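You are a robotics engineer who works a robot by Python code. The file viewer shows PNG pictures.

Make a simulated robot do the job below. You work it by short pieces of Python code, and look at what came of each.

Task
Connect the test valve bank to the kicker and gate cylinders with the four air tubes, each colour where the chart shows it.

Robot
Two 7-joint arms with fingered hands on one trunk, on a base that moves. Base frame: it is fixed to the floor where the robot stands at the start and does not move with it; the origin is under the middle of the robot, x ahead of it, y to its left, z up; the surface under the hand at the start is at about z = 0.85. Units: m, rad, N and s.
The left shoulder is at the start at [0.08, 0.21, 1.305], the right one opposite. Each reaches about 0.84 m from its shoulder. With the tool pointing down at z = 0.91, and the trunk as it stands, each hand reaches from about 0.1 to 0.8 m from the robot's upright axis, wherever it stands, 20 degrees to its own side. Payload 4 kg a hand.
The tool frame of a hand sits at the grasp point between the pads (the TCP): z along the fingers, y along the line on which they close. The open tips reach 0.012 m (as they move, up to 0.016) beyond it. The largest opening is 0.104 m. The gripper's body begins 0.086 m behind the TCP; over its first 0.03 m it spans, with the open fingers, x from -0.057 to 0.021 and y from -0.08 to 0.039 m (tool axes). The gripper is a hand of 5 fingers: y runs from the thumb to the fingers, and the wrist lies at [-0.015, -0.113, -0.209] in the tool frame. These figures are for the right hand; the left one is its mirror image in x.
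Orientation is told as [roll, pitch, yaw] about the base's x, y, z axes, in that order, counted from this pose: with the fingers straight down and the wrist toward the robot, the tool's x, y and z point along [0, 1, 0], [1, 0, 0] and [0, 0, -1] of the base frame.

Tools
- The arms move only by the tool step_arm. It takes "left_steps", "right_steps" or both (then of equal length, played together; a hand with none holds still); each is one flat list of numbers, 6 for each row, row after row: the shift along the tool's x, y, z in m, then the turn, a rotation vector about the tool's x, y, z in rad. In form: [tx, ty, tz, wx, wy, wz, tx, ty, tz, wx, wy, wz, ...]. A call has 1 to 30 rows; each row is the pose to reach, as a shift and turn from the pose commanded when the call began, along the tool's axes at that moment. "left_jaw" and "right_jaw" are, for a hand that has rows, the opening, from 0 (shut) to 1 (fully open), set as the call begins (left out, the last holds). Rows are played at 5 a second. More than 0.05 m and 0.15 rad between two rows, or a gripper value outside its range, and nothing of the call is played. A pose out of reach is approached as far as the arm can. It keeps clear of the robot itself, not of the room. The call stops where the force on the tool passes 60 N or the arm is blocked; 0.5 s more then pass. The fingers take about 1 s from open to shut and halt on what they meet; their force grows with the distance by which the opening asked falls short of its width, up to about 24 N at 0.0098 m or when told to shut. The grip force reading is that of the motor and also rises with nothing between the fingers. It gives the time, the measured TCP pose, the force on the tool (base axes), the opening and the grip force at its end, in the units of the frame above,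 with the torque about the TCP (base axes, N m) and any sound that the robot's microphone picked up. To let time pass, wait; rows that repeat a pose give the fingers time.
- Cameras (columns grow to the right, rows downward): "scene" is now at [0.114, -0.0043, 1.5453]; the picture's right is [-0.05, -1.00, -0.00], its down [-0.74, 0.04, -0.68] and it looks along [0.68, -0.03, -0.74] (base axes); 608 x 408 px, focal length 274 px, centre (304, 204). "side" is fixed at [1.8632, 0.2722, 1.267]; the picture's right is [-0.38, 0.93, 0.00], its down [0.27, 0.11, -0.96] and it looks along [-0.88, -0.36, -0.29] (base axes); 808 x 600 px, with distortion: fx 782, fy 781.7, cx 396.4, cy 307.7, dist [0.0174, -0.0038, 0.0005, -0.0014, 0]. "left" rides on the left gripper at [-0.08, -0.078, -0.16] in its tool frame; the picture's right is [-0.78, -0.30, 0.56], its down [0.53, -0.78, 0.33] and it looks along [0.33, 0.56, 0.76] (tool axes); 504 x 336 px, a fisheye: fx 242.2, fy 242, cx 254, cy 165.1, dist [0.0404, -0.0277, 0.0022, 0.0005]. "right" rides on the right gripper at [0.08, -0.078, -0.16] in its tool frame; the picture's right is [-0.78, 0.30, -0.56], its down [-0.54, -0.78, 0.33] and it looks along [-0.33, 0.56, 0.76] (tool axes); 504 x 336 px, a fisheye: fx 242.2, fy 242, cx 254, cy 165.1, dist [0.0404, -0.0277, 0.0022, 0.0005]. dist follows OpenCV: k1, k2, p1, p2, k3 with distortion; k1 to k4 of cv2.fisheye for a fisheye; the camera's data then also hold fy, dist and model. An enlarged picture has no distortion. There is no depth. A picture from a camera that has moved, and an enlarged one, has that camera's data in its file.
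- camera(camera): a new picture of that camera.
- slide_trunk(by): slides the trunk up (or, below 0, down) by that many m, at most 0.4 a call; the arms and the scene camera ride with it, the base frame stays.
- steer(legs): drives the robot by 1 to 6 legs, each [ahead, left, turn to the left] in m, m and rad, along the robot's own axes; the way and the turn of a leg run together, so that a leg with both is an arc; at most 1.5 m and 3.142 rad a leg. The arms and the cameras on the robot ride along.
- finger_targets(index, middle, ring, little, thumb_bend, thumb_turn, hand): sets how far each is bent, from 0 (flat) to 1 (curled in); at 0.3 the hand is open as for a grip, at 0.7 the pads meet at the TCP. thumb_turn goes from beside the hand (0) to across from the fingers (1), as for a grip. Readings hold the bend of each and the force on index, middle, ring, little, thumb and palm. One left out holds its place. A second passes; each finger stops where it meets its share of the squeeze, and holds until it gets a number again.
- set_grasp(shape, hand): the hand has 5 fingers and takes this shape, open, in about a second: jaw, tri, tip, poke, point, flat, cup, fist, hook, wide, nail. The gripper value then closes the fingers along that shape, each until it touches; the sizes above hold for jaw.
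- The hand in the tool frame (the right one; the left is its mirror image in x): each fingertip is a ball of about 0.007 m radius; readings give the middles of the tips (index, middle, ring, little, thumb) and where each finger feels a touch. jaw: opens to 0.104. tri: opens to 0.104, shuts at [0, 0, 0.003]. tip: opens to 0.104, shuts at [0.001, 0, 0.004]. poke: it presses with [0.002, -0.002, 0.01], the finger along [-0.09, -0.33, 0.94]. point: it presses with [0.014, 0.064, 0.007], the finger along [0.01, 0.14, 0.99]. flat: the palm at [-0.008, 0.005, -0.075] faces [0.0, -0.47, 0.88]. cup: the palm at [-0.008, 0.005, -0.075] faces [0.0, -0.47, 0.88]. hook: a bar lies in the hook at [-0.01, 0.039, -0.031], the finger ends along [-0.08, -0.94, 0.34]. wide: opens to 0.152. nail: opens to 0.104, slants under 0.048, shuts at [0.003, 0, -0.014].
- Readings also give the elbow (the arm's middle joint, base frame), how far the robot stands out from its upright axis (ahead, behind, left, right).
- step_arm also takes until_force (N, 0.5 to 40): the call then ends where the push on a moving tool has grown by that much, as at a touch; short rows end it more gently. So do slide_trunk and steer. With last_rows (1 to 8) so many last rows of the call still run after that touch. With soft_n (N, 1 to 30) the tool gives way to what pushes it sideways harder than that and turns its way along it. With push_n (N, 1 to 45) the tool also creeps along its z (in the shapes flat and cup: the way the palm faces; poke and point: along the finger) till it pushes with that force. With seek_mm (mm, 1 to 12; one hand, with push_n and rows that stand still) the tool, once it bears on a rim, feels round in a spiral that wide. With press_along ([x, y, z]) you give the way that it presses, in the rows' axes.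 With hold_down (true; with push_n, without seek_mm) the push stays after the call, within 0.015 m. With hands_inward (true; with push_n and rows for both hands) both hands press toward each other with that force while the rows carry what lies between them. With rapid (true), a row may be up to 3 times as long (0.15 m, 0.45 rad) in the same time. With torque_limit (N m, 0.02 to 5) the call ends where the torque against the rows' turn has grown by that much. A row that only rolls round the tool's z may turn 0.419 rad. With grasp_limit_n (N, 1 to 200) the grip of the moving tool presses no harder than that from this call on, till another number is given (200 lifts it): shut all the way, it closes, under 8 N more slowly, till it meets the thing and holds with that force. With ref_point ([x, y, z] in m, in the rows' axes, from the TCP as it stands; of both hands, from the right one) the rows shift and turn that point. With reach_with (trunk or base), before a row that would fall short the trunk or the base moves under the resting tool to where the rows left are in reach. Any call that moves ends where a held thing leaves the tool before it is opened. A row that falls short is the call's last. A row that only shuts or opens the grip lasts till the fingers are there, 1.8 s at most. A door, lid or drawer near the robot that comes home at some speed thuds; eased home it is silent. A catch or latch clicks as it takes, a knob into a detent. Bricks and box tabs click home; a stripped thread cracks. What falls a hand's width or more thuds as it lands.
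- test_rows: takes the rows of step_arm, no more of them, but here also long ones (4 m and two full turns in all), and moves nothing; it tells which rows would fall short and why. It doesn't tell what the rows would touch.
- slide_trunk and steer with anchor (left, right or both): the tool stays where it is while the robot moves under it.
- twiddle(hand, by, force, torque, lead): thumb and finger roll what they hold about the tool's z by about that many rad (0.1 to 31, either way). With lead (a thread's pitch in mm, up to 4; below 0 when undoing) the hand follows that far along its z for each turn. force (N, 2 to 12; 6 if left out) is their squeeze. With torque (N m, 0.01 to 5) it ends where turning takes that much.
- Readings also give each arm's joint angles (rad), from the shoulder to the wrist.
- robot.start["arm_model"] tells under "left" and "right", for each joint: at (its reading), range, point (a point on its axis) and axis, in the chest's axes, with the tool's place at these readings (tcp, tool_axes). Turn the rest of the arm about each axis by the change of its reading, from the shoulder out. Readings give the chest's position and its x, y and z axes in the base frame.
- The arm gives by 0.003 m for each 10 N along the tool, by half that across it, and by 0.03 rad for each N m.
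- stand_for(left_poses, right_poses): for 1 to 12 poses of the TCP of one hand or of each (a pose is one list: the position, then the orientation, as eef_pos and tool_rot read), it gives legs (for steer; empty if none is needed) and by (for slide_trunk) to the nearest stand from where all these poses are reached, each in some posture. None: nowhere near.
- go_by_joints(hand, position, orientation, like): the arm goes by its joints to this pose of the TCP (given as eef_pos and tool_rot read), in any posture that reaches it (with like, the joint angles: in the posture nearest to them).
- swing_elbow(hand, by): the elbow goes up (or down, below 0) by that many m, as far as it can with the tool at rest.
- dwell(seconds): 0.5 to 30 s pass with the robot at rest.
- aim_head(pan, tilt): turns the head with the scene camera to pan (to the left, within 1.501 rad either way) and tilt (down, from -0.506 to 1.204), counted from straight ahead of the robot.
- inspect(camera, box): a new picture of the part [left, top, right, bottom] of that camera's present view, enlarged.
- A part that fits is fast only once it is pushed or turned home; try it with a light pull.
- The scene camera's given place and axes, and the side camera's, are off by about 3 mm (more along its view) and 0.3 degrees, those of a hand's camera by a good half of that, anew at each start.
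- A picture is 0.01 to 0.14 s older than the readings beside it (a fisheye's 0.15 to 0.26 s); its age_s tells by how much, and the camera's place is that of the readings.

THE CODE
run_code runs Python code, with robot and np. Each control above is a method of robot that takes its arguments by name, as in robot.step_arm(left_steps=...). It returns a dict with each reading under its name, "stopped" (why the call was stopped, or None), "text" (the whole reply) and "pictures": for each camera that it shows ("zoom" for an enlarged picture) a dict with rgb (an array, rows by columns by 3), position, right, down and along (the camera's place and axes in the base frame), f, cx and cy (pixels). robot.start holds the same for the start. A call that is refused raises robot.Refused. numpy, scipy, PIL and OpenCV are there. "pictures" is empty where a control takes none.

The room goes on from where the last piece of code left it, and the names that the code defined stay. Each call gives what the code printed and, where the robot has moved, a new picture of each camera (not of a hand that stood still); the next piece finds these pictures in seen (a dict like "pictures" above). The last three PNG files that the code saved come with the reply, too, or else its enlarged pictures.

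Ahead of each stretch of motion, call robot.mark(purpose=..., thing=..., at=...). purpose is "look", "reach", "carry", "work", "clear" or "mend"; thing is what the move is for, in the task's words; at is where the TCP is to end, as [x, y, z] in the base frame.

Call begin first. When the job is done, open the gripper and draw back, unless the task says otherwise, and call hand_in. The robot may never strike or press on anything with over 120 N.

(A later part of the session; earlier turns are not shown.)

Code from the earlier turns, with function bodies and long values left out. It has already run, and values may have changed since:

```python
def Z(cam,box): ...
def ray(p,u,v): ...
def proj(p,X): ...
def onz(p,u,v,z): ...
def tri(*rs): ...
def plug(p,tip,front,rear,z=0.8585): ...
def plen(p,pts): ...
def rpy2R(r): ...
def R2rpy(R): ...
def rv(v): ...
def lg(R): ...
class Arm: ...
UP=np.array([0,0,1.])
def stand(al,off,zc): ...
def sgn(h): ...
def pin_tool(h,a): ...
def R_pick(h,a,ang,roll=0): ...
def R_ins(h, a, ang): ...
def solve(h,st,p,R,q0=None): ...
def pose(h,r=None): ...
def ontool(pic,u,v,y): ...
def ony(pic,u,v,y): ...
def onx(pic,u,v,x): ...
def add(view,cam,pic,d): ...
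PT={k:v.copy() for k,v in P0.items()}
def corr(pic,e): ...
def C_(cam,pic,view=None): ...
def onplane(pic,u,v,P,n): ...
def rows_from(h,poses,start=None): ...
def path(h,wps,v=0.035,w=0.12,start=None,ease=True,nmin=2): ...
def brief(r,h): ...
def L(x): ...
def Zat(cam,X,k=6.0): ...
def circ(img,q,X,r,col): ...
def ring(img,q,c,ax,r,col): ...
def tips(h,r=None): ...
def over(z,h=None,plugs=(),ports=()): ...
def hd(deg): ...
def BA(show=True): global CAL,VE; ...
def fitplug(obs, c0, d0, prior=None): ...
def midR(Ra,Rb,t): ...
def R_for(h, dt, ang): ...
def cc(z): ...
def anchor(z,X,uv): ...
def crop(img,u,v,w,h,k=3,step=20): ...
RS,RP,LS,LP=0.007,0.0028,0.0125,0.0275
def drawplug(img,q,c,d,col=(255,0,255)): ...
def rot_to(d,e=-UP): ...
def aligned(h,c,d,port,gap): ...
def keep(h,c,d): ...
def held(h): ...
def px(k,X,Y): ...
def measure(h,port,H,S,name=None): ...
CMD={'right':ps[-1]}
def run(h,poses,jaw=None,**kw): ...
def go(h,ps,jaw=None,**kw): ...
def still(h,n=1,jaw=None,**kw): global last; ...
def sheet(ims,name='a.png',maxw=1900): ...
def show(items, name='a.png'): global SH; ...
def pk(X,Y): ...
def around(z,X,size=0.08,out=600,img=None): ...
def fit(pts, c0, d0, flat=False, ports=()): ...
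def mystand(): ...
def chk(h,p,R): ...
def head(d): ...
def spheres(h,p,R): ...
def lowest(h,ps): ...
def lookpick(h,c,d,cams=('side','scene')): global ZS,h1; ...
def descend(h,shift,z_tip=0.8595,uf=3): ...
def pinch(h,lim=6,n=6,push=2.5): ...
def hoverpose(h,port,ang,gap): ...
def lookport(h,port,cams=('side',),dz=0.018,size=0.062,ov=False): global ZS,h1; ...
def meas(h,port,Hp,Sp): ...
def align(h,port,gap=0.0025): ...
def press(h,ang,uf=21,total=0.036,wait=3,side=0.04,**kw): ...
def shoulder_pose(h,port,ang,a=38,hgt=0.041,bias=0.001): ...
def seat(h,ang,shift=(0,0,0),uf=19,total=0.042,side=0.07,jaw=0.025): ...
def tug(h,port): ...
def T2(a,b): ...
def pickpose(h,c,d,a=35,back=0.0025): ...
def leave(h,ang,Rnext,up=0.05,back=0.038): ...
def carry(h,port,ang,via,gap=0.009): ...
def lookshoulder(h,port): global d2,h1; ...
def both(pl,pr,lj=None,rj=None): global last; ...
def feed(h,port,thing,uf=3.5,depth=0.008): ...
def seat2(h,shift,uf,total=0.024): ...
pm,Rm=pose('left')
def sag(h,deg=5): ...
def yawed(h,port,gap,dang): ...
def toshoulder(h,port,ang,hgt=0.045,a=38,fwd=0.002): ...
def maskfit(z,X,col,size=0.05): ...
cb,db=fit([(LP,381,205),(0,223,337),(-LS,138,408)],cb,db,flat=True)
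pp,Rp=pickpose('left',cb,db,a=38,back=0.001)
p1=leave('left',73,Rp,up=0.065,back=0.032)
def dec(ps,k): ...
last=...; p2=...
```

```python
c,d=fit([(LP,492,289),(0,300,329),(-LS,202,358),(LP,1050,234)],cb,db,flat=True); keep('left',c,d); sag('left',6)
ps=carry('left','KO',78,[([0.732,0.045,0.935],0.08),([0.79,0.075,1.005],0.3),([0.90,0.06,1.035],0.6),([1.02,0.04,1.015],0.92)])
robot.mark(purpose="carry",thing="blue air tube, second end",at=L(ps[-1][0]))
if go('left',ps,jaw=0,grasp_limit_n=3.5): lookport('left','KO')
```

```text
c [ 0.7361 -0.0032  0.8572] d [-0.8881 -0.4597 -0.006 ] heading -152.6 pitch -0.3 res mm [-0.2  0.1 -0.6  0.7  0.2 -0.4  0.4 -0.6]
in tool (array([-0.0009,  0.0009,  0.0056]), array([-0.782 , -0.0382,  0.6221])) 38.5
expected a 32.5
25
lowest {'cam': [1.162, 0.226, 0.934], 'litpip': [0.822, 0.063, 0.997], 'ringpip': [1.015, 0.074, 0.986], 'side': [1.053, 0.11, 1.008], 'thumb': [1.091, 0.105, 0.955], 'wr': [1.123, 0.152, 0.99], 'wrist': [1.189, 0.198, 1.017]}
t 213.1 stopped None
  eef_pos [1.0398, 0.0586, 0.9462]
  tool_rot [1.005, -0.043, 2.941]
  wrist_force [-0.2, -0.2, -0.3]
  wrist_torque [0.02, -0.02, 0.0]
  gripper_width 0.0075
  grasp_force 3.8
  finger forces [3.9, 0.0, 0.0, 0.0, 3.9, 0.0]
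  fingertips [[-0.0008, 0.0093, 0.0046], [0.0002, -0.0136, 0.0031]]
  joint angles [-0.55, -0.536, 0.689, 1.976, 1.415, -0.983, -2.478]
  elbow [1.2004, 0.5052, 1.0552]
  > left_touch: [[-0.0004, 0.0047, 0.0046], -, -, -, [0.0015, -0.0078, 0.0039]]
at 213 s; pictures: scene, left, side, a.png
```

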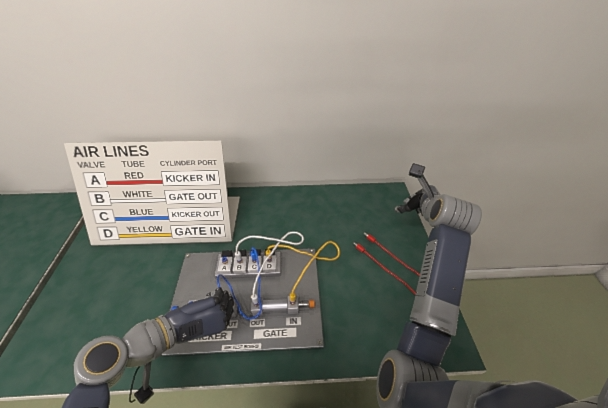

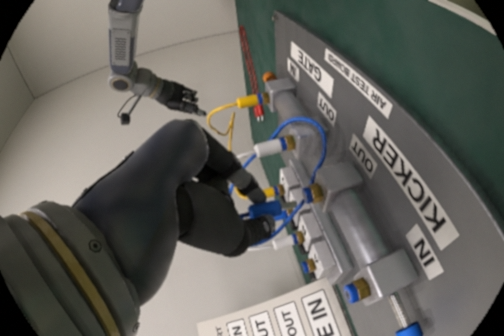

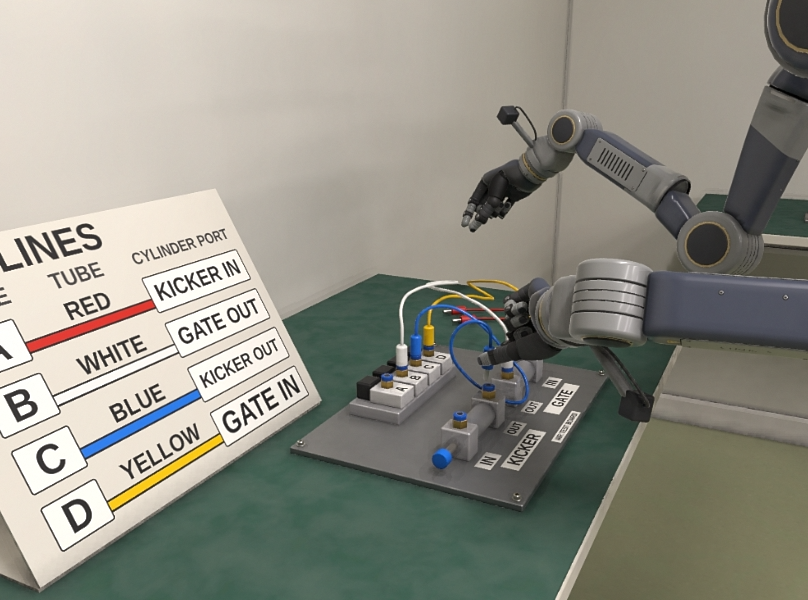

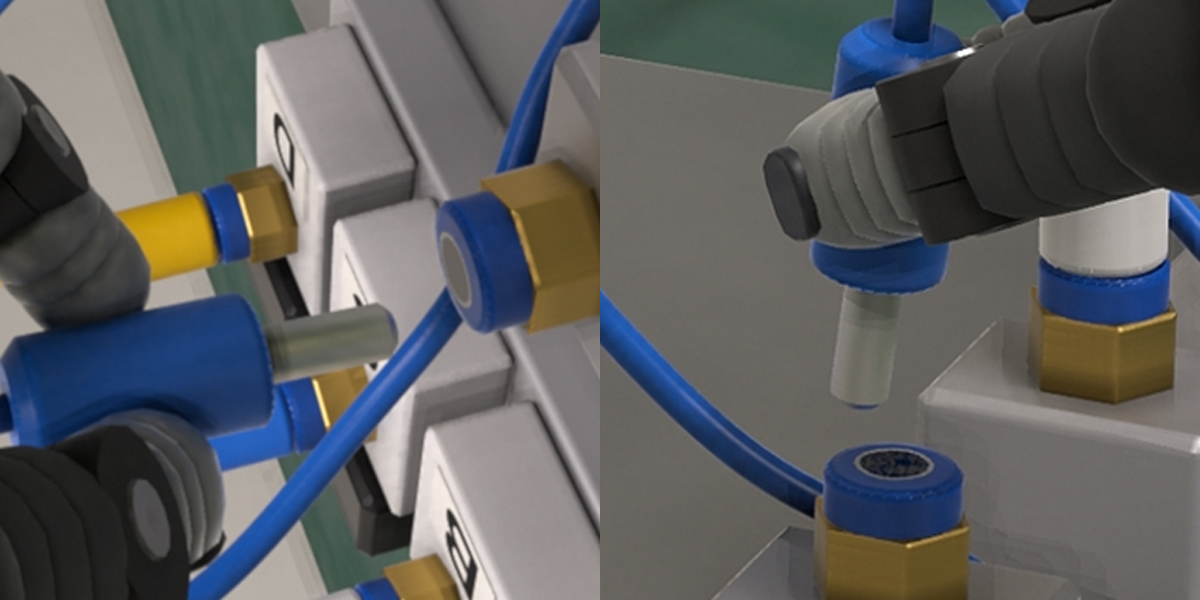

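```python
c,d=meas('left','KO',[(455,270),(392,332),(262,357),(10,410)],[(893,463),(860,400),(878,268),(914,36)])
if align('left','KO',0.003): lookport('left','KO',dz=0.015,size=0.055)
```

```text
anchor left [-7.   9.8]
anchor side [-0.8 -0.2]
c [1.0398 0.0537 0.9413] d [ 0.0168 -0.0951 -0.9953] heading -80.0 pitch -84.5 res mm [ 0.2  0.1 -0.7  0.3  0.6 -0.3  0.1 -0.1  0.2 -0.3 -0.2  0.3]
tip-port mm [ 3.7 -2.7  8.1] tilt 5.5
in tool (array([-0.0015, -0.0012,  0.0067]), array([-0.79  , -0.0781,  0.6081])) 37.6
t 214.6 stopped None
  eef_pos [1.0332, 0.0585, 0.9411]
  tool_rot [0.917, -0.073, 2.945]
  wrist_force [1.3, 0.6, 0.1]
  wrist_torque [-0.03, 0.0, -0.02]
  gripper_width 0.0069
  grasp_force 3.1
  finger forces [4.0, 0.1, 0.1, 0.0, 3.9, 0.1]
  fingertips [[-0.0008, 0.0093, 0.0046], [0.0002, -0.0136, 0.0031]]
  joint angles [-0.595, -0.489, 0.737, 1.97, 1.342, -1.052, -2.334]
  elbow [1.1989, 0.4889, 1.0489]
  > left_touch: [[0.0002, 0.0046, 0.0049], -, -, -, [0.0003, -0.0084, 0.005]]
at 215 s; pictures: scene, left, side, a.png
```

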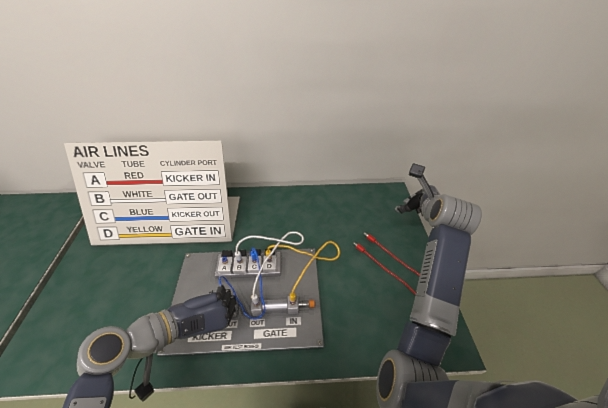

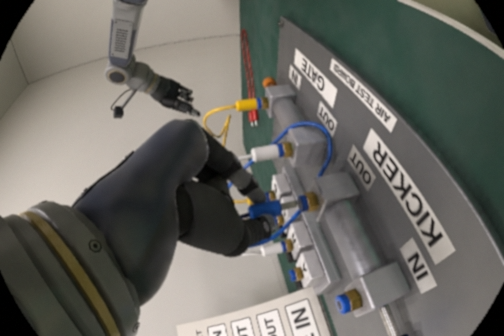

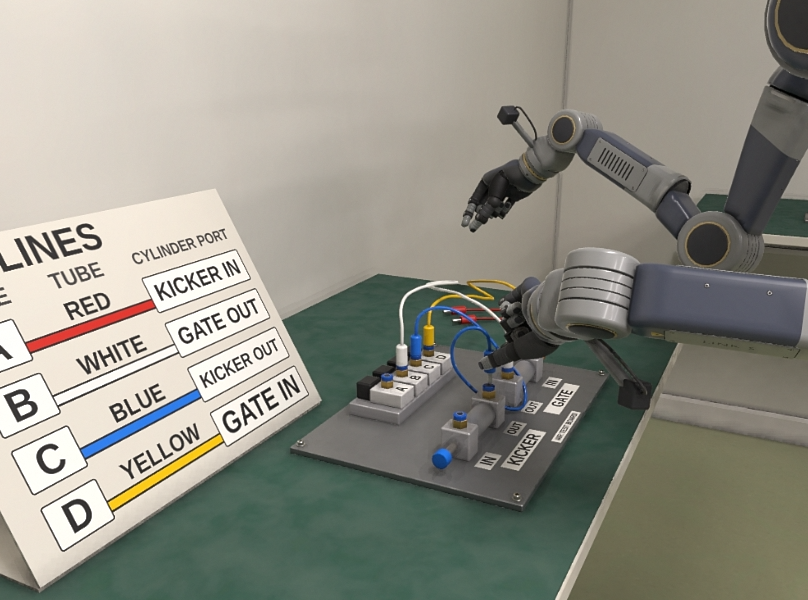

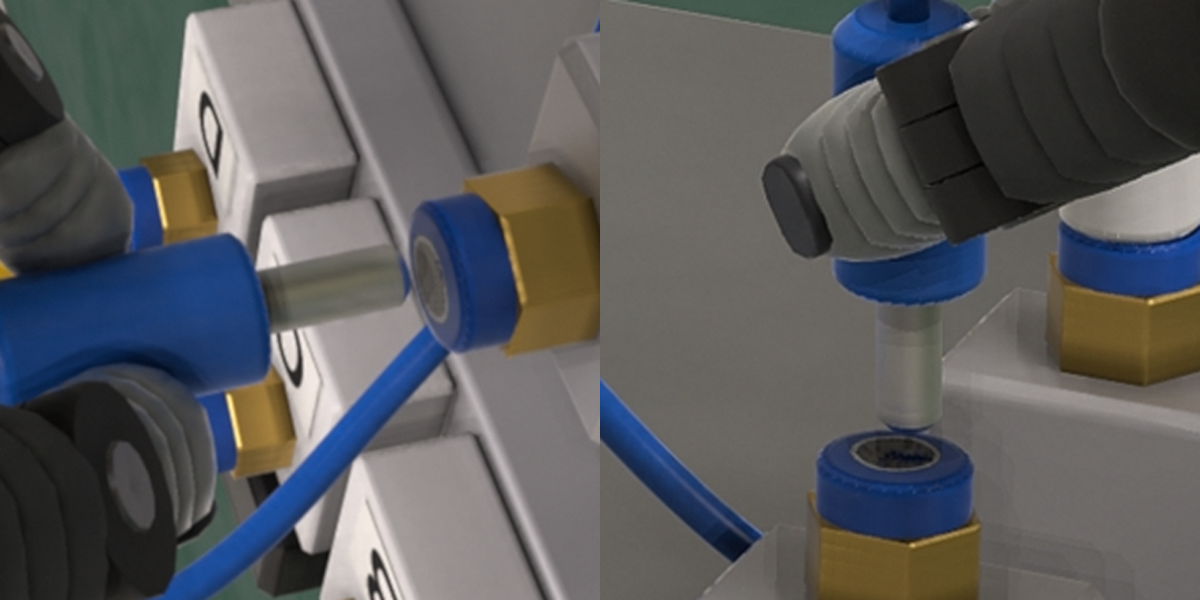

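```python
import inspect as _i
c,d=meas('left','KO',[(429,279),(403,273),(258,305),None],[(896,452),(908,425),(909,281),(908,15)])
print(c,d)
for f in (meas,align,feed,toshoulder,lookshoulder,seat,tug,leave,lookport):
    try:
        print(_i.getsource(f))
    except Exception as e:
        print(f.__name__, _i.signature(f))
```

```text
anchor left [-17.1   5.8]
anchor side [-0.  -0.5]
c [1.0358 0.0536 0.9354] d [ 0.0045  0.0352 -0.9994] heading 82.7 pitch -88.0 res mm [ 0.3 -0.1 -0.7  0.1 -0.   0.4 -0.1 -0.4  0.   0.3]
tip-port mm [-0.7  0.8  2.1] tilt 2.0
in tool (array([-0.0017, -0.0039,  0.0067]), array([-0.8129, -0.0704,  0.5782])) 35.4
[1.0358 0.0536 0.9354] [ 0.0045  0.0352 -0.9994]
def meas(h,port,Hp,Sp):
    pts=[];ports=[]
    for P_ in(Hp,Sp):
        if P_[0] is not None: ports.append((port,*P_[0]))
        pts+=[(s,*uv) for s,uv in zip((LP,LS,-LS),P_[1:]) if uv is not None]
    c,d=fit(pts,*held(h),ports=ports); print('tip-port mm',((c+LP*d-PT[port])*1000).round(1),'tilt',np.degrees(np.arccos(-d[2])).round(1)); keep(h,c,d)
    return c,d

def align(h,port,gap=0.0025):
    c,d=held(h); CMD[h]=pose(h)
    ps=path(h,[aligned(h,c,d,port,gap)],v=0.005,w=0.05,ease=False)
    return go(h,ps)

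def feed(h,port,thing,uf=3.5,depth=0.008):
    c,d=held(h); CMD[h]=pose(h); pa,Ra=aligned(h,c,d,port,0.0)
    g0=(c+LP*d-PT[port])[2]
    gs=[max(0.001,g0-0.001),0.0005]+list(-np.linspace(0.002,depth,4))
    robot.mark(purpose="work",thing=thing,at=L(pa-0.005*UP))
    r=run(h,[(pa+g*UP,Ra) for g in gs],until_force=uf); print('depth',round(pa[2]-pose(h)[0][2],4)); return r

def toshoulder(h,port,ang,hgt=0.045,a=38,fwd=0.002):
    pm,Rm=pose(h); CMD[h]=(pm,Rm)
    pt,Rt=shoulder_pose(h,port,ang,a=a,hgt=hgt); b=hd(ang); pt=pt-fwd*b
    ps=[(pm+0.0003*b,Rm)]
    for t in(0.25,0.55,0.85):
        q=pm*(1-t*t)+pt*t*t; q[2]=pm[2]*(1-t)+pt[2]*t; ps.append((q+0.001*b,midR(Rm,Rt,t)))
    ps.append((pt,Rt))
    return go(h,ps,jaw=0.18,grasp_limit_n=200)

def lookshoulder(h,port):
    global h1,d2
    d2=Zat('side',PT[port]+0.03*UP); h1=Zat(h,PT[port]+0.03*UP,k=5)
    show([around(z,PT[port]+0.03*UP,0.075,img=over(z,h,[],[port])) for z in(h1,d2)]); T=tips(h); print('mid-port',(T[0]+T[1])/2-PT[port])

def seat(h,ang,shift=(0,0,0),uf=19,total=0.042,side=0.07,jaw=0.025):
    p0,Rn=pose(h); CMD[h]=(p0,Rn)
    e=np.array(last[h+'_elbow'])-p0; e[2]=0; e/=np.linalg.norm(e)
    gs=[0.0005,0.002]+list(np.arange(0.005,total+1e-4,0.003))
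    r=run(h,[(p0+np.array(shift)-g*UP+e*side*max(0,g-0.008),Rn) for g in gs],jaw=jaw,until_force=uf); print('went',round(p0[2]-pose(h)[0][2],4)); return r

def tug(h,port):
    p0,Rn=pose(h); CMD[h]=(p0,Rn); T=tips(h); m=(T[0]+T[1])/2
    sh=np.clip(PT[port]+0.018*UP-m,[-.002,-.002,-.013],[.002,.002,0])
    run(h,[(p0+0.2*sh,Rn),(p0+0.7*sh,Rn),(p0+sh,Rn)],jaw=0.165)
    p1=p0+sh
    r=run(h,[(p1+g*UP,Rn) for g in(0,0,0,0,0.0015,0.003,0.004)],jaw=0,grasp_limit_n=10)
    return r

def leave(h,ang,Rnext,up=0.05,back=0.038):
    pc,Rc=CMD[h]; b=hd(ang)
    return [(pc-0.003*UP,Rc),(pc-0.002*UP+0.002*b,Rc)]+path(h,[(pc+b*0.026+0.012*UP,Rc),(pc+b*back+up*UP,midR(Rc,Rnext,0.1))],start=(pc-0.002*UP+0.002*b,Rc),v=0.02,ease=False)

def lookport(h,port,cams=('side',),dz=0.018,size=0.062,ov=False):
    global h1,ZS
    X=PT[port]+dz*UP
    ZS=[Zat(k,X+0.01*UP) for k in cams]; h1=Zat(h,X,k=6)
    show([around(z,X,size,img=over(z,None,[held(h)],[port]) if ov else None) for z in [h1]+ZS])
at 215 s; pictures: none, as the robot has not moved
```

```python
r=feed('left','KO','blue tube',depth=0.009)
print(r['text'][-600:])
lookport('left','KO')
```

```text
t 216.2 stopped stopped in row 5 (left hand): the force on the tool changed by as much as was asked; the commanded pose now lies on the row's line, as far along as the tool got
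  eef_pos [1.0364, 0.0606, 0.9368]
  tool_rot [0.948, -0.069, 2.943]
  wrist_force [1.0, 0.2, 0.6]
  wrist_torque [0.0, 0.01, 0.01]
  gripper_width 0.0058
  grasp_force 3.2
  finger forces [4.4, 0.0, 0.1, 0.0, 4.2, 0.0]
  fingertips [[-0.0008, 0.0112, 0.004], [0.0006, -0.013, 0.0024]]
  joint angles [-0.572, -0.508, 0.707, 1.955, 1.384, -1.018, -2.409]
  elbow [1.1977, 0.4968, 1.0494]
  > left_touch: [[0.0006, 0.0061, 0.0051], -, -, -, [0.0009, -0.0072, 0.0042]]
depth 0.0021
, 0.424, 0.536, 1.623, -0.058, -1.136, 0.653]
right_elbow: [0.7122, 0.2919, 1.0252]
left joints allow a turn about the tool's z of: [2.443, -1.745]
trunk travel left (down, up): [-0.68, 0.16]
robot x, y, heading: [0.9054, 0.4585, -1.659]
stands out: [0.63, 0.27, 0.361, 0.38]
chest position: [0.9094, 0.4564, 1.3047]
chest axes: [[-0.0848, -0.9964, -0.0017], [0.9964, -0.0848, -0.0001], [0.0, -0.0017, 1.0]]
head pan, tilt: [-0.047, 0.826]
stopped in row 5 (left hand): the force on the tool changed by as much as was asked; the commanded pose now lies on the row's line, as far along as the tool got
at 216 s; pictures: scene, left, side, a.png
```

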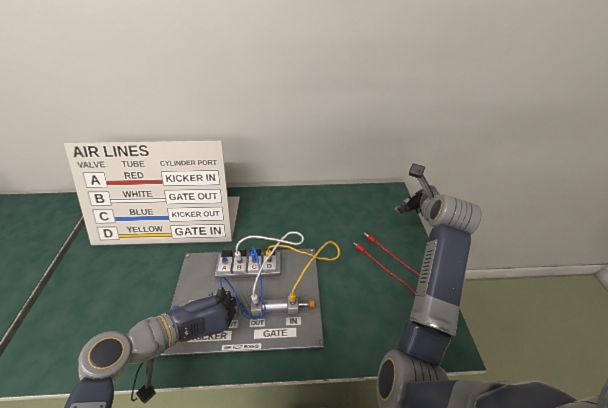

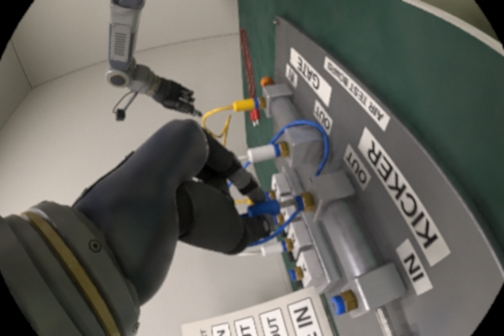

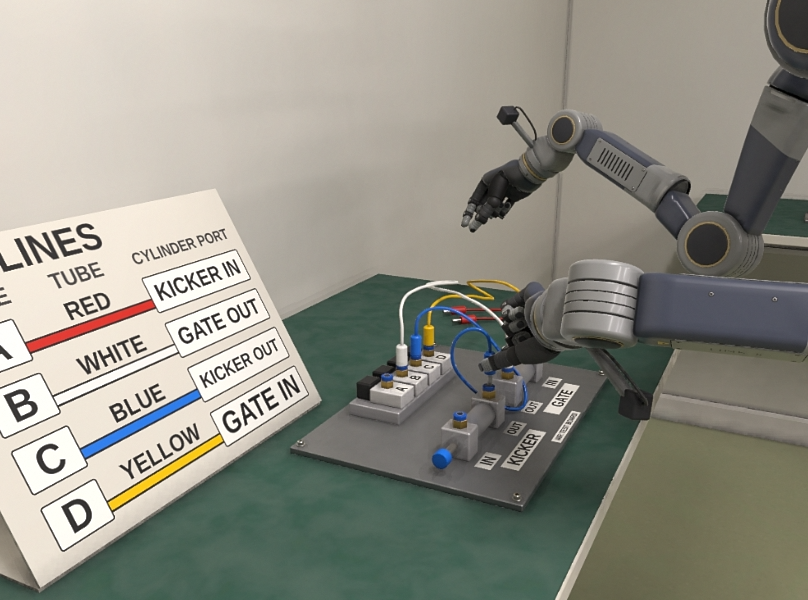

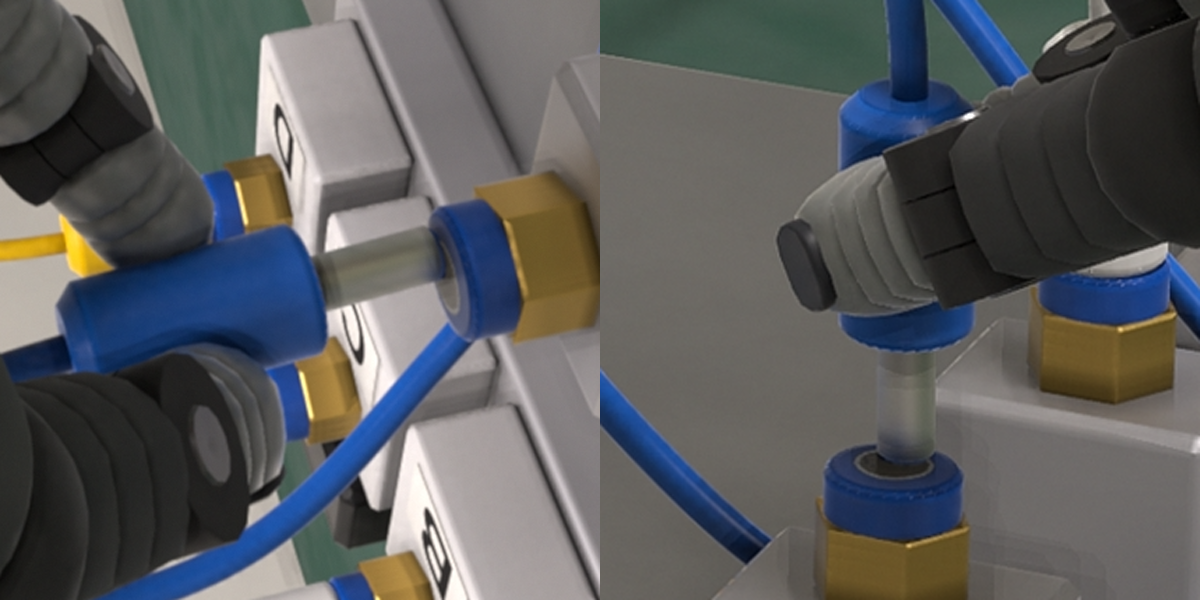

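```python
c,d=meas('left','KO',[(452,274),(436,254),(313,281),(68,328)],[(894,463),(906,457),(906,338),(906,100)])
print(pose('left')[0],CMD['left'][0])
```

```text
anchor left [-10.2   7. ]
anchor side [-0.3 -0.2]
c [1.0335 0.0534 0.9328] d [ 0.0199  0.0255 -0.9995] heading 52.1 pitch -88.1 res mm [ 1.3 -0.2 -0.3  0.   0.9  0.4 -0.2  0.2  0.1 -1.5  0.5 -0.6]
tip-port mm [-2.6  0.4 -0.5] tilt 1.9
in tool (array([0.0011, 0.0011, 0.0085]), array([-0.826 , -0.0833,  0.5575])) 34.0
[1.0364 0.0606 0.9368] [1.0364 0.0606 0.9368]
at 216 s; pictures: none, as the robot has not moved
```

```python
robot.mark(purpose="mend",thing="blue tube",at=L(pose('left')[0]+np.array([0.0024,0,0.002])))
p0,R0=pose('left'); CMD['left']=(p0,R0)
sh=np.array([0.0023,-0.0004,0])
r=run('left',[(p0+0.0015*UP+0.2*sh,R0),(p0+0.002*UP+sh,R0),(p0+0.002*UP+sh,R0)])
lookport('left','KO')
```

```text
t 216.9 stopped None
  eef_pos [1.038, 0.0589, 0.9398]
  tool_rot [0.948, -0.069, 2.943]
  wrist_force [-0.1, -0.6, -0.7]
  wrist_torque [0.0, -0.04, 0.02]
  gripper_width 0.0058
  grasp_force 2.4
  finger forces [4.2, 0.0, 0.1, 0.0, 4.1, 0.0]
  fingertips [[-0.0008, 0.0112, 0.004], [-0.0002, -0.0135, 0.0028]]
  joint angles [-0.572, -0.506, 0.719, 1.958, 1.388, -1.03, -2.407]
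  elbow [1.1967, 0.4936, 1.0507]
  > left_touch: [[-0.0003, 0.0065, 0.0056], -, -, -, [0.0012, -0.0071, 0.0041]]
at 217 s; pictures: scene, side, a.png
```

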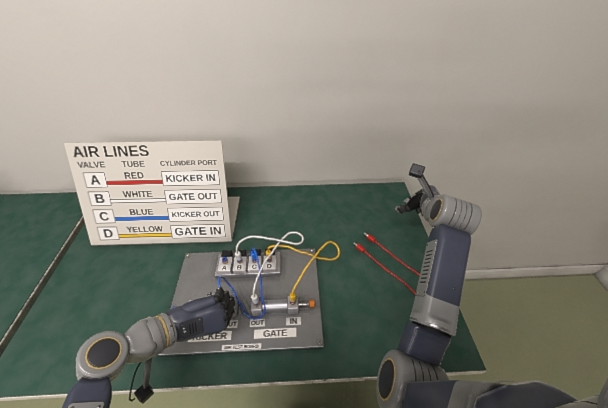

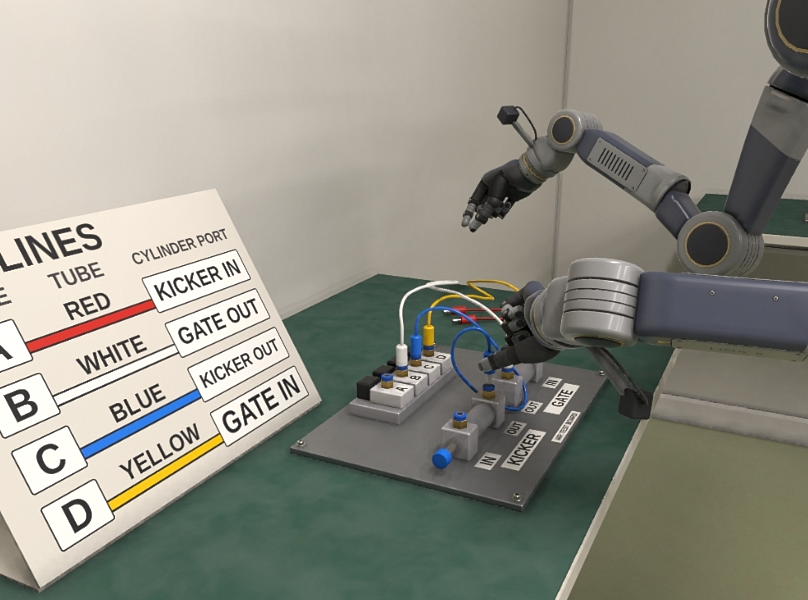

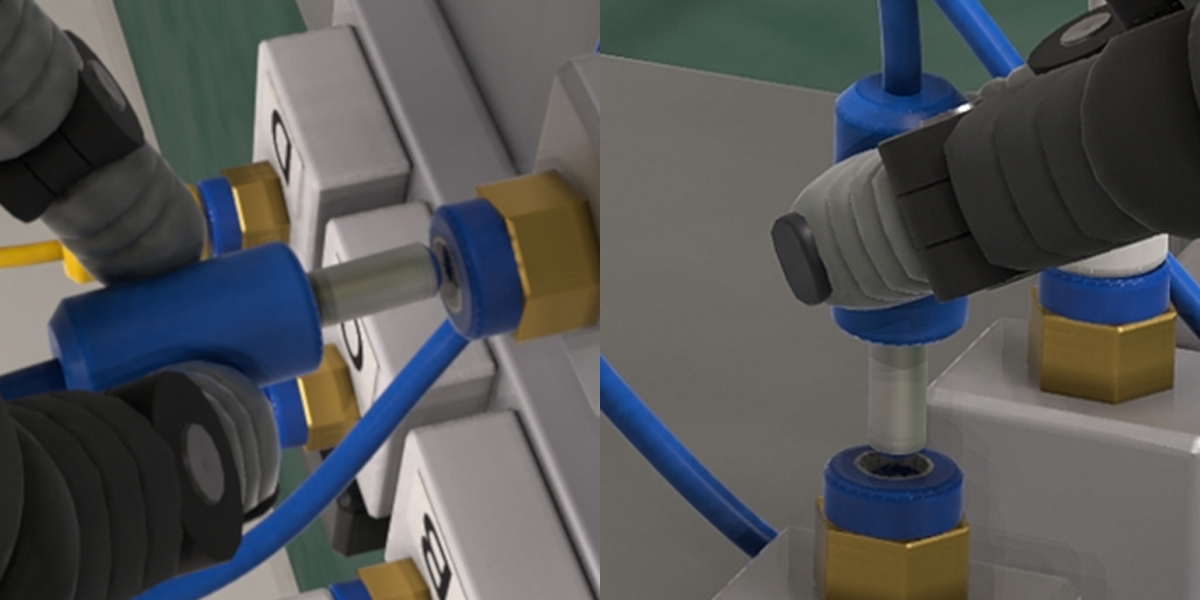

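```python
p0,R0=CMD['left']
sh=np.array([0.001,0,0])
robot.mark(purpose="work",thing="blue tube",at=L(p0+sh-0.007*UP))
r=run('left',[(p0+sh-g*UP,R0) for g in (0.0002,0.0015,0.004,0.006,0.008,0.010)],until_force=3.5)
print('went',p0[2]-pose('left')[0][2])
lookport('left','KO')
```

```text
t 218.8 stopped stopped in row 6 (left hand): the force on the tool changed by as much as was asked; the commanded pose now lies on the row's line, as far along as the tool got
  eef_pos [1.0396, 0.0578, 0.934]
  tool_rot [0.95, -0.07, 2.942]
  wrist_force [0.1, 0.5, 1.0]
  wrist_torque [-0.03, 0.01, 0.03]
  gripper_width 0.0075
  grasp_force 3.2
  finger forces [4.4, 0.0, 0.1, 0.1, 3.7, 0.1]
  fingertips [[-0.0008, 0.0112, 0.004], [-0.0002, -0.0135, 0.0028]]
  joint angles [-0.569, -0.503, 0.714, 1.934, 1.396, -1.025, -2.431]
  elbow [1.1987, 0.4942, 1.0489]
  > left_touch: [[-0.0001, 0.006, 0.0052], -, -, -, [0.001, -0.0075, 0.0035]]
went 0.0047999999999999154
at 219 s; pictures: scene, left, side, a.png
```

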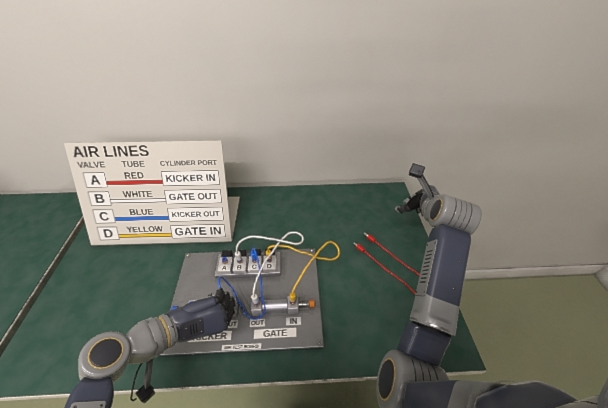

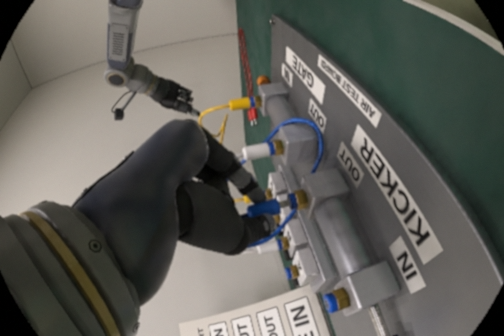

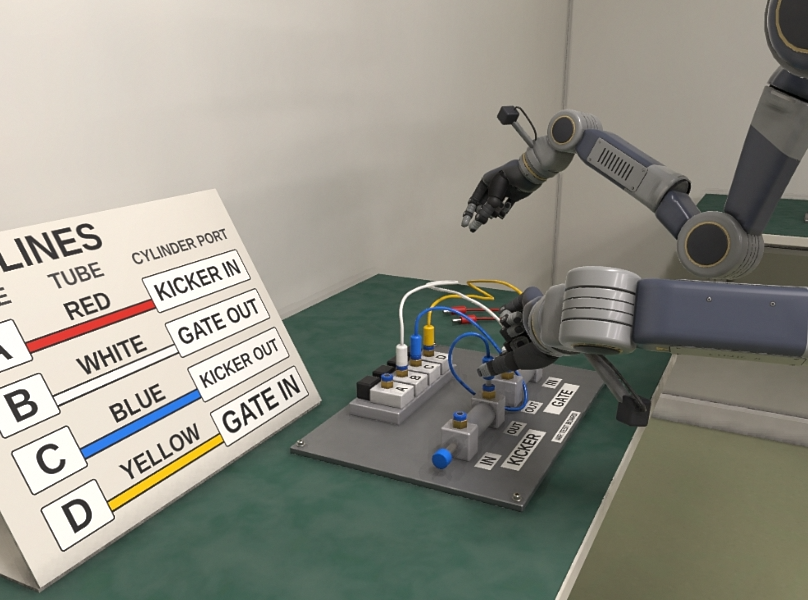

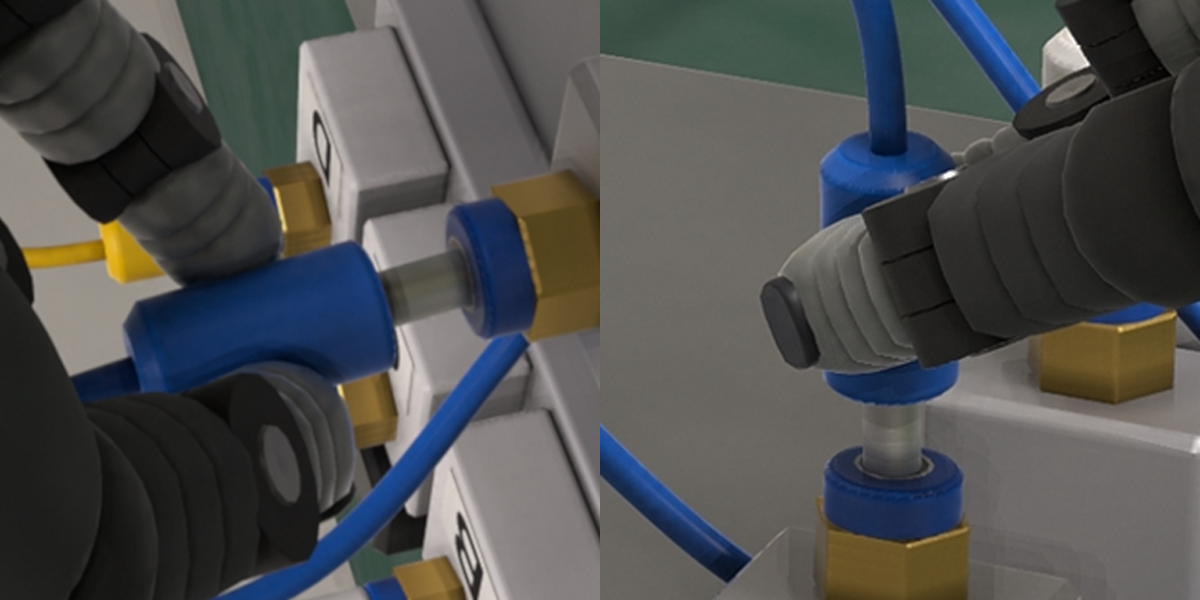

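```python
robot.mark(purpose="work",thing="blue tube",at=L(PT['KO']+0.045*UP))
r=toshoulder('left','KO',78,hgt=0.045)
lookshoulder('left','KO')
```

```text
NOT RUN: left hand would fall short: row 5 (row 5: joint 7 at its end (1 is at the shoulder); short by 0.002 m and 0.471 rad; another posture of the arm reaches the last pose; with reach_with the robot looks for a place from which the rows are in reach)
left fingertips at the last pose, as now bent (base frame): [[1.054, 0.075, 0.936], [1.041, 0.087, 0.993], [1.041, 0.104, 1.0], [1.04, 0.116, 1.006], [1.03, 0.077, 0.938]]
mid-port [0.0022 0.0037 0.0246]
at 219 s; pictures: scene, side, a.png
```

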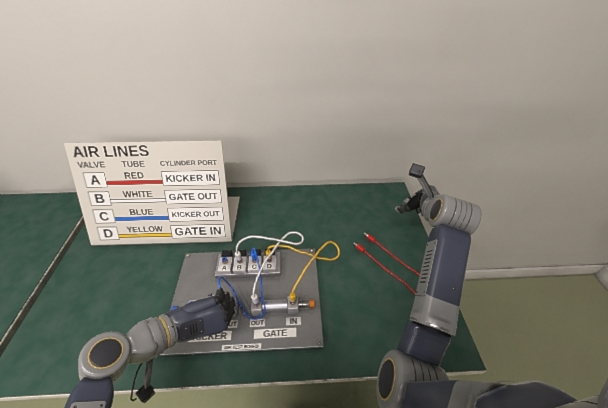

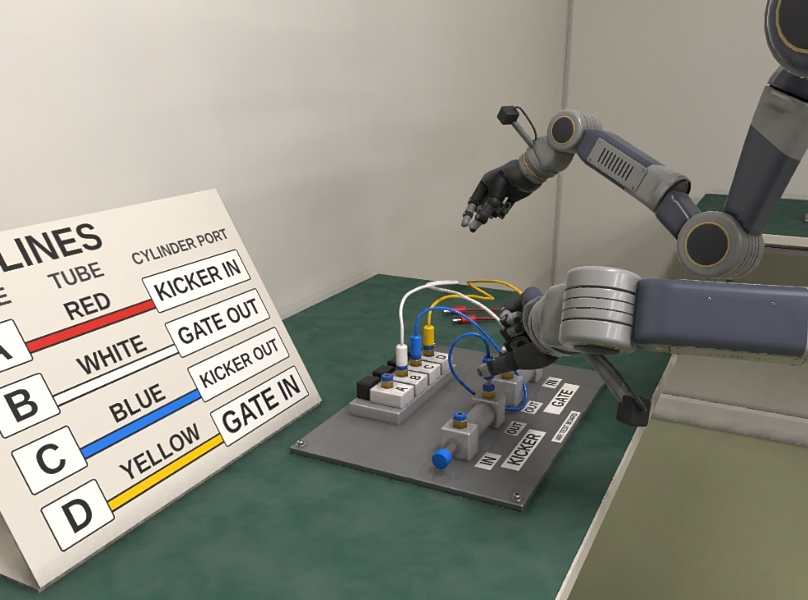

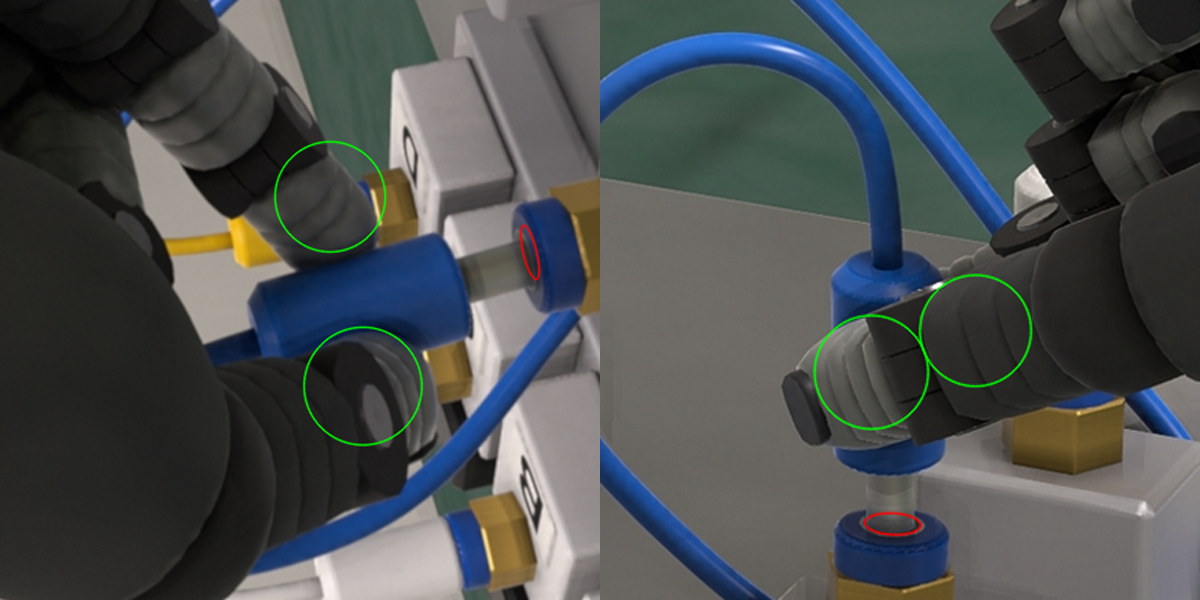

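```python
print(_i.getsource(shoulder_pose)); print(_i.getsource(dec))
pm,Rm=pose('left'); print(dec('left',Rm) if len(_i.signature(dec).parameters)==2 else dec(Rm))
am=robot.start['arm_model']['left']; print(am if not isinstance(am,dict) else {k:v for k,v in am.items() if k!='joints'}) 
from scipy.spatial.transform import Rotation as _R
for ang,a in((78,38),(78,35),(82,35),(74,35),(85,38),(70,38),(78,32)):
    pt,Rt=shoulder_pose('left','KO',ang,a=a,hgt=0.045); b=hd(ang); pt=pt-0.002*b
    ps=[(pm+0.0003*b,Rm)]
    for t in(0.25,0.55,0.85):
        q=pm*(1-t*t)+pt*t*t; q[2]=pm[2]*(1-t)+pt[2]*t; ps.append((q+0.001*b,midR(Rm,Rt,t)))
    ps.append((pt,Rt))
    print(ang,a,np.degrees(_R.from_matrix(Rm.T@Rt).as_rotvec()).round(1),robot.test_rows(left_steps=rows_from('left',ps,CMD['left']))['text'][:200])
```

```text
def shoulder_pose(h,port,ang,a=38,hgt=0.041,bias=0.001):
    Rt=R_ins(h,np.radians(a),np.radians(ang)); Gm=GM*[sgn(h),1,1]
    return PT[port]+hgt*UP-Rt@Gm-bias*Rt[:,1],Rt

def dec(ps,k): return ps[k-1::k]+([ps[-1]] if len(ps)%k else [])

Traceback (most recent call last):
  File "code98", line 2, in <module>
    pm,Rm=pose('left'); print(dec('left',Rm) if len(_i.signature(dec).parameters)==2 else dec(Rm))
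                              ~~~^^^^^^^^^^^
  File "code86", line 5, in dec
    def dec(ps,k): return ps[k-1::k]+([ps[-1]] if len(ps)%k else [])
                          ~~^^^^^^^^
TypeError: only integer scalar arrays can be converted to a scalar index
at 219 s; pictures: none, as the robot has not moved
```

```python
pm,Rm=pose('left')
am=robot.start['arm_model']['left']; print(am) 
from scipy.spatial.transform import Rotation as _R
for ang,a in((78,38),(78,35),(82,35),(74,35),(85,38),(70,38),(78,32)):
    pt,Rt=shoulder_pose('left','KO',ang,a=a,hgt=0.045); b=hd(ang); pt=pt-0.002*b
    ps=[(pm+0.0003*b,Rm)]
    for t in(0.25,0.55,0.85):
        q=pm*(1-t*t)+pt*t*t; q[2]=pm[2]*(1-t)+pt[2]*t; ps.append((q+0.001*b,midR(Rm,Rt,t)))
    ps.append((pt,Rt))
    print(ang,a,np.degrees(_R.from_matrix(Rm.T@Rt).as_rotvec()).round(1),robot.test_rows(left_steps=rows_from('left',ps,CMD['left']))['text'][:200])
```

```text
{'at': [0.05463, 1.00199, -0.07697, 1.66155, 0.0658, -2.01271, 0.0569], 'range': [[-1.8675, 1.8675], [-1.15192, 2.16421], [-2.56563, 2.56563], [0.03491, 2.56563], [-2.86234, 2.86234], [-2.00713, 2.00713], [-3.00197, 3.00197]], 'point': [[0.0759, 0.2104, 0.0703], [0.0761, 0.2104, 0.0003], [0.152, 0.2145, -0.048], [0.3182, 0.2251, -0.1774], [0.3446, 0.2194, -0.0831], [0.4383, 0.2089, 0.0978], [0.4806, 0.2089, 0.0421]], 'axis': [[-0.003, 0.0003, 1.0], [0.0546, -0.9985, 0.0005], [-0.8429, -0.0458, 0.5361], [0.0133, -0.9978, -0.0645], [-0.4593, 0.0512, -0.8868], [-0.0452, -0.9984, -0.0342], [-0.6055, 0.0002, 0.7958]], 'slides': [False, False, False, False, False, False, False], 'tcp': [0.5527, 0.1939, -0.1109], 'tool_axes': [[0.0, 1.0, -0.0002], [1.0, 0.0, 0.0046], [0.0046, -0.0002, -1.0]]}
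78 38 [-75.4  -8.4 156.7] left hand would fall short: row 5 (row 5: joint 7 at its end (1 is at the shoulder); short by 0.002 m and 0.471 rad; another posture of the arm reaches the last pose; with reach_with the robot looks f
78 35 [-79.5  -8.2 154.6] left hand would fall short: row 4, 5 (row 4: joint 7 at its end (1 is at the shoulder); short by 0.003 m and 0.332 rad; another posture of the arm reaches the last pose; with reach_with the robot look
82 35 [-77.6  -5.2 151.7] left hand would fall short: row 4, 5 (row 4: joint 7 at its end (1 is at the shoulder); short by 0.003 m and 0.367 rad; another posture of the arm reaches the last pose; with reach_with the robot look
74 35 [-81.4 -11.2 157.4] left hand would fall short: row 4, 5 (row 4: joint 7 at its end (1 is at the shoulder); short by 0.003 m and 0.332 rad; another posture of the arm reaches the last pose; with reach_with the robot look
85 38 [-72.2  -3.6 151.5] left hand would fall short: row 4, 5 (row 4: joint 7 at its end (1 is at the shoulder); short by 0.001 m and 0.122 rad; another posture of the arm reaches the last pose; with reach_with the robot look
70 38 [  78.    14.1 -160.1] left hand would fall short: row 3, 4, 5 (row 3: the arm would meet the robot's body; short by 0.002 m and 0.314 rad; another posture of the arm reaches the last pose; with reach_with the robot looks f
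78 32 [-83.4  -7.9 152.3] left hand would fall short: row 4, 5 (row 4: joint 7 at its end (1 is at the shoulder); short by 0.004 m and 0.524 rad; another posture of the arm reaches the last pose; with reach_with the robot look
at 219 s; pictures: scene, side
```

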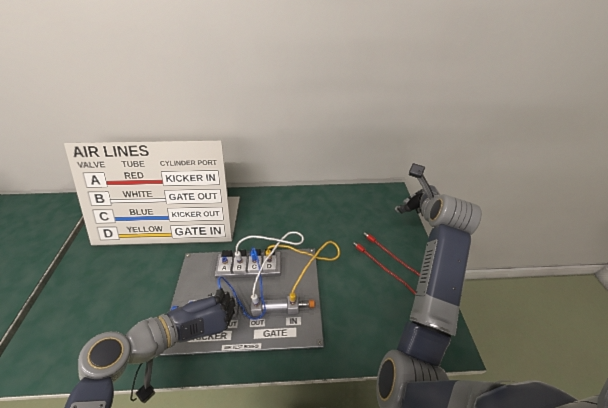

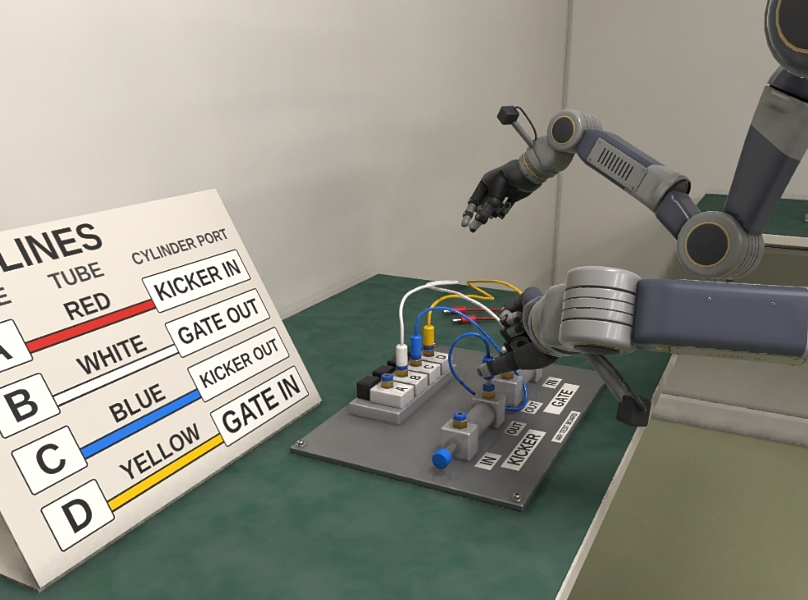

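```python
import types
G=globals(); used=set()
def names(co):
    s=set(co.co_names)
    for k in co.co_consts:
        if isinstance(k,types.CodeType): s|=names(k)
    return s
U={}
for n,fn in list(G.items()):
    if isinstance(fn,types.FunctionType):
        for m in names(fn.__code__):
            if m in G and not isinstance(G[m],(types.FunctionType,types.ModuleType,type)): U.setdefault(m,[]).append(n)
for m,v in U.items(): print(m,v[:8])
```

```text
robot ['Z', 'Zat', 'go', '_run', 'still', 'feed', 'both']
R0 ['rpy2R', 'R2rpy']
T ['R2rpy', 'R_pick', 'solve', 'ontool', 'corr', 'rows_from', 'path', 'keep']
E2 ['stand']
EDGE ['stand']
UP ['stand', 'R_pick', 'R_ins', 'over', 'R_for', 'aligned', 'lookport', 'lookpick']
E1 ['stand']
TH ['stand']
c_ ['R_pick', 'corr']
ARM ['solve']
last ['pose', 'tips', '_run', 'still', 'mystand', 'chk', 'seat', 'both']
p ['ontool']
R ['ontool']
CUR ['Zat', '_run']
OBS ['add', 'BA']
PT ['BA', 'over', 'aligned', 'lookport', 'measure', 'fit', 'hoverpose', 'meas']
VE ['BA', 'C_']
P0 ['BA']
CAL ['BA', 'C_']
CAMS ['BA']
CMD ['run', 'go', 'descend', 'pinch', 'align', 'feed', 'press', 'seat']
LP ['drawplug', 'aligned', 'measure', 'hoverpose', 'meas', 'feed']
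LS ['drawplug', 'measure', 'meas']
RP ['drawplug']
RS ['drawplug']
HOLD ['keep', 'held', 'hoverpose', 'sag']
ZS ['lookport', 'lookpick', 'f']
h1 ['lookport', 'measure', 'lookpick', 'lookshoulder', 'f']
ORG ['px', 'measure']
d2 ['measure', 'lookshoulder']
SH ['show', 'pk']
GM ['shoulder_pose', 'pickpose']
at 219 s; pictures: none, as the robot has not moved
```

```python
R0=np.array([[0,1,0],[1,0,0],[0,0,-1.]])
pm,Rm=pose('left'); print(Rm.round(2)); CMD['left']=(pm,Rm)
pt,Rt=shoulder_pose('left','KO',78,a=38,hgt=0.045)
dd=np.degrees(_R.from_matrix(Rm.T@Rt).as_rotvec()); print(dd.round(1), tips('left'))
assert np.linalg.norm(dd)<12
robot.mark(purpose="work",thing="blue tube",at=L(pt))
r=toshoulder('left','KO',78,hgt=0.045)
lookshoulder('left','KO')
```

```text
[[-0.06 -0.98 -0.2 ]
 [-0.58  0.2  -0.79]
 [ 0.81  0.07 -0.58]]
[ 2.  -2.4  3.6] [array([1.0279, 0.0573, 0.9318]), array([1.0522, 0.053 , 0.9313])]
t 221.0 stopped None
  eef_pos [1.0383, 0.0535, 0.9511]
  tool_rot [0.909, 0.0, 2.936]
  wrist_force [0.0, -0.3, -0.3]
  wrist_torque [0.0, 0.02, 0.02]
  gripper_width 0.0163
  grasp_force 0.1
  finger forces [0.0, 0.0, 0.0, 0.0, 0.0, 0.1]
  fingertips [[-0.0007, 0.0163, 0.0038], [0.0005, -0.0176, 0.003]]
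  joint angles [-0.621, -0.464, 0.766, 2.026, 1.232, -1.091, -2.264]
  elbow [1.1948, 0.4816, 1.0406]
mid-port [ 0.0018 -0.0029  0.0431]
at 221 s; pictures: scene, left, side, a.png
```

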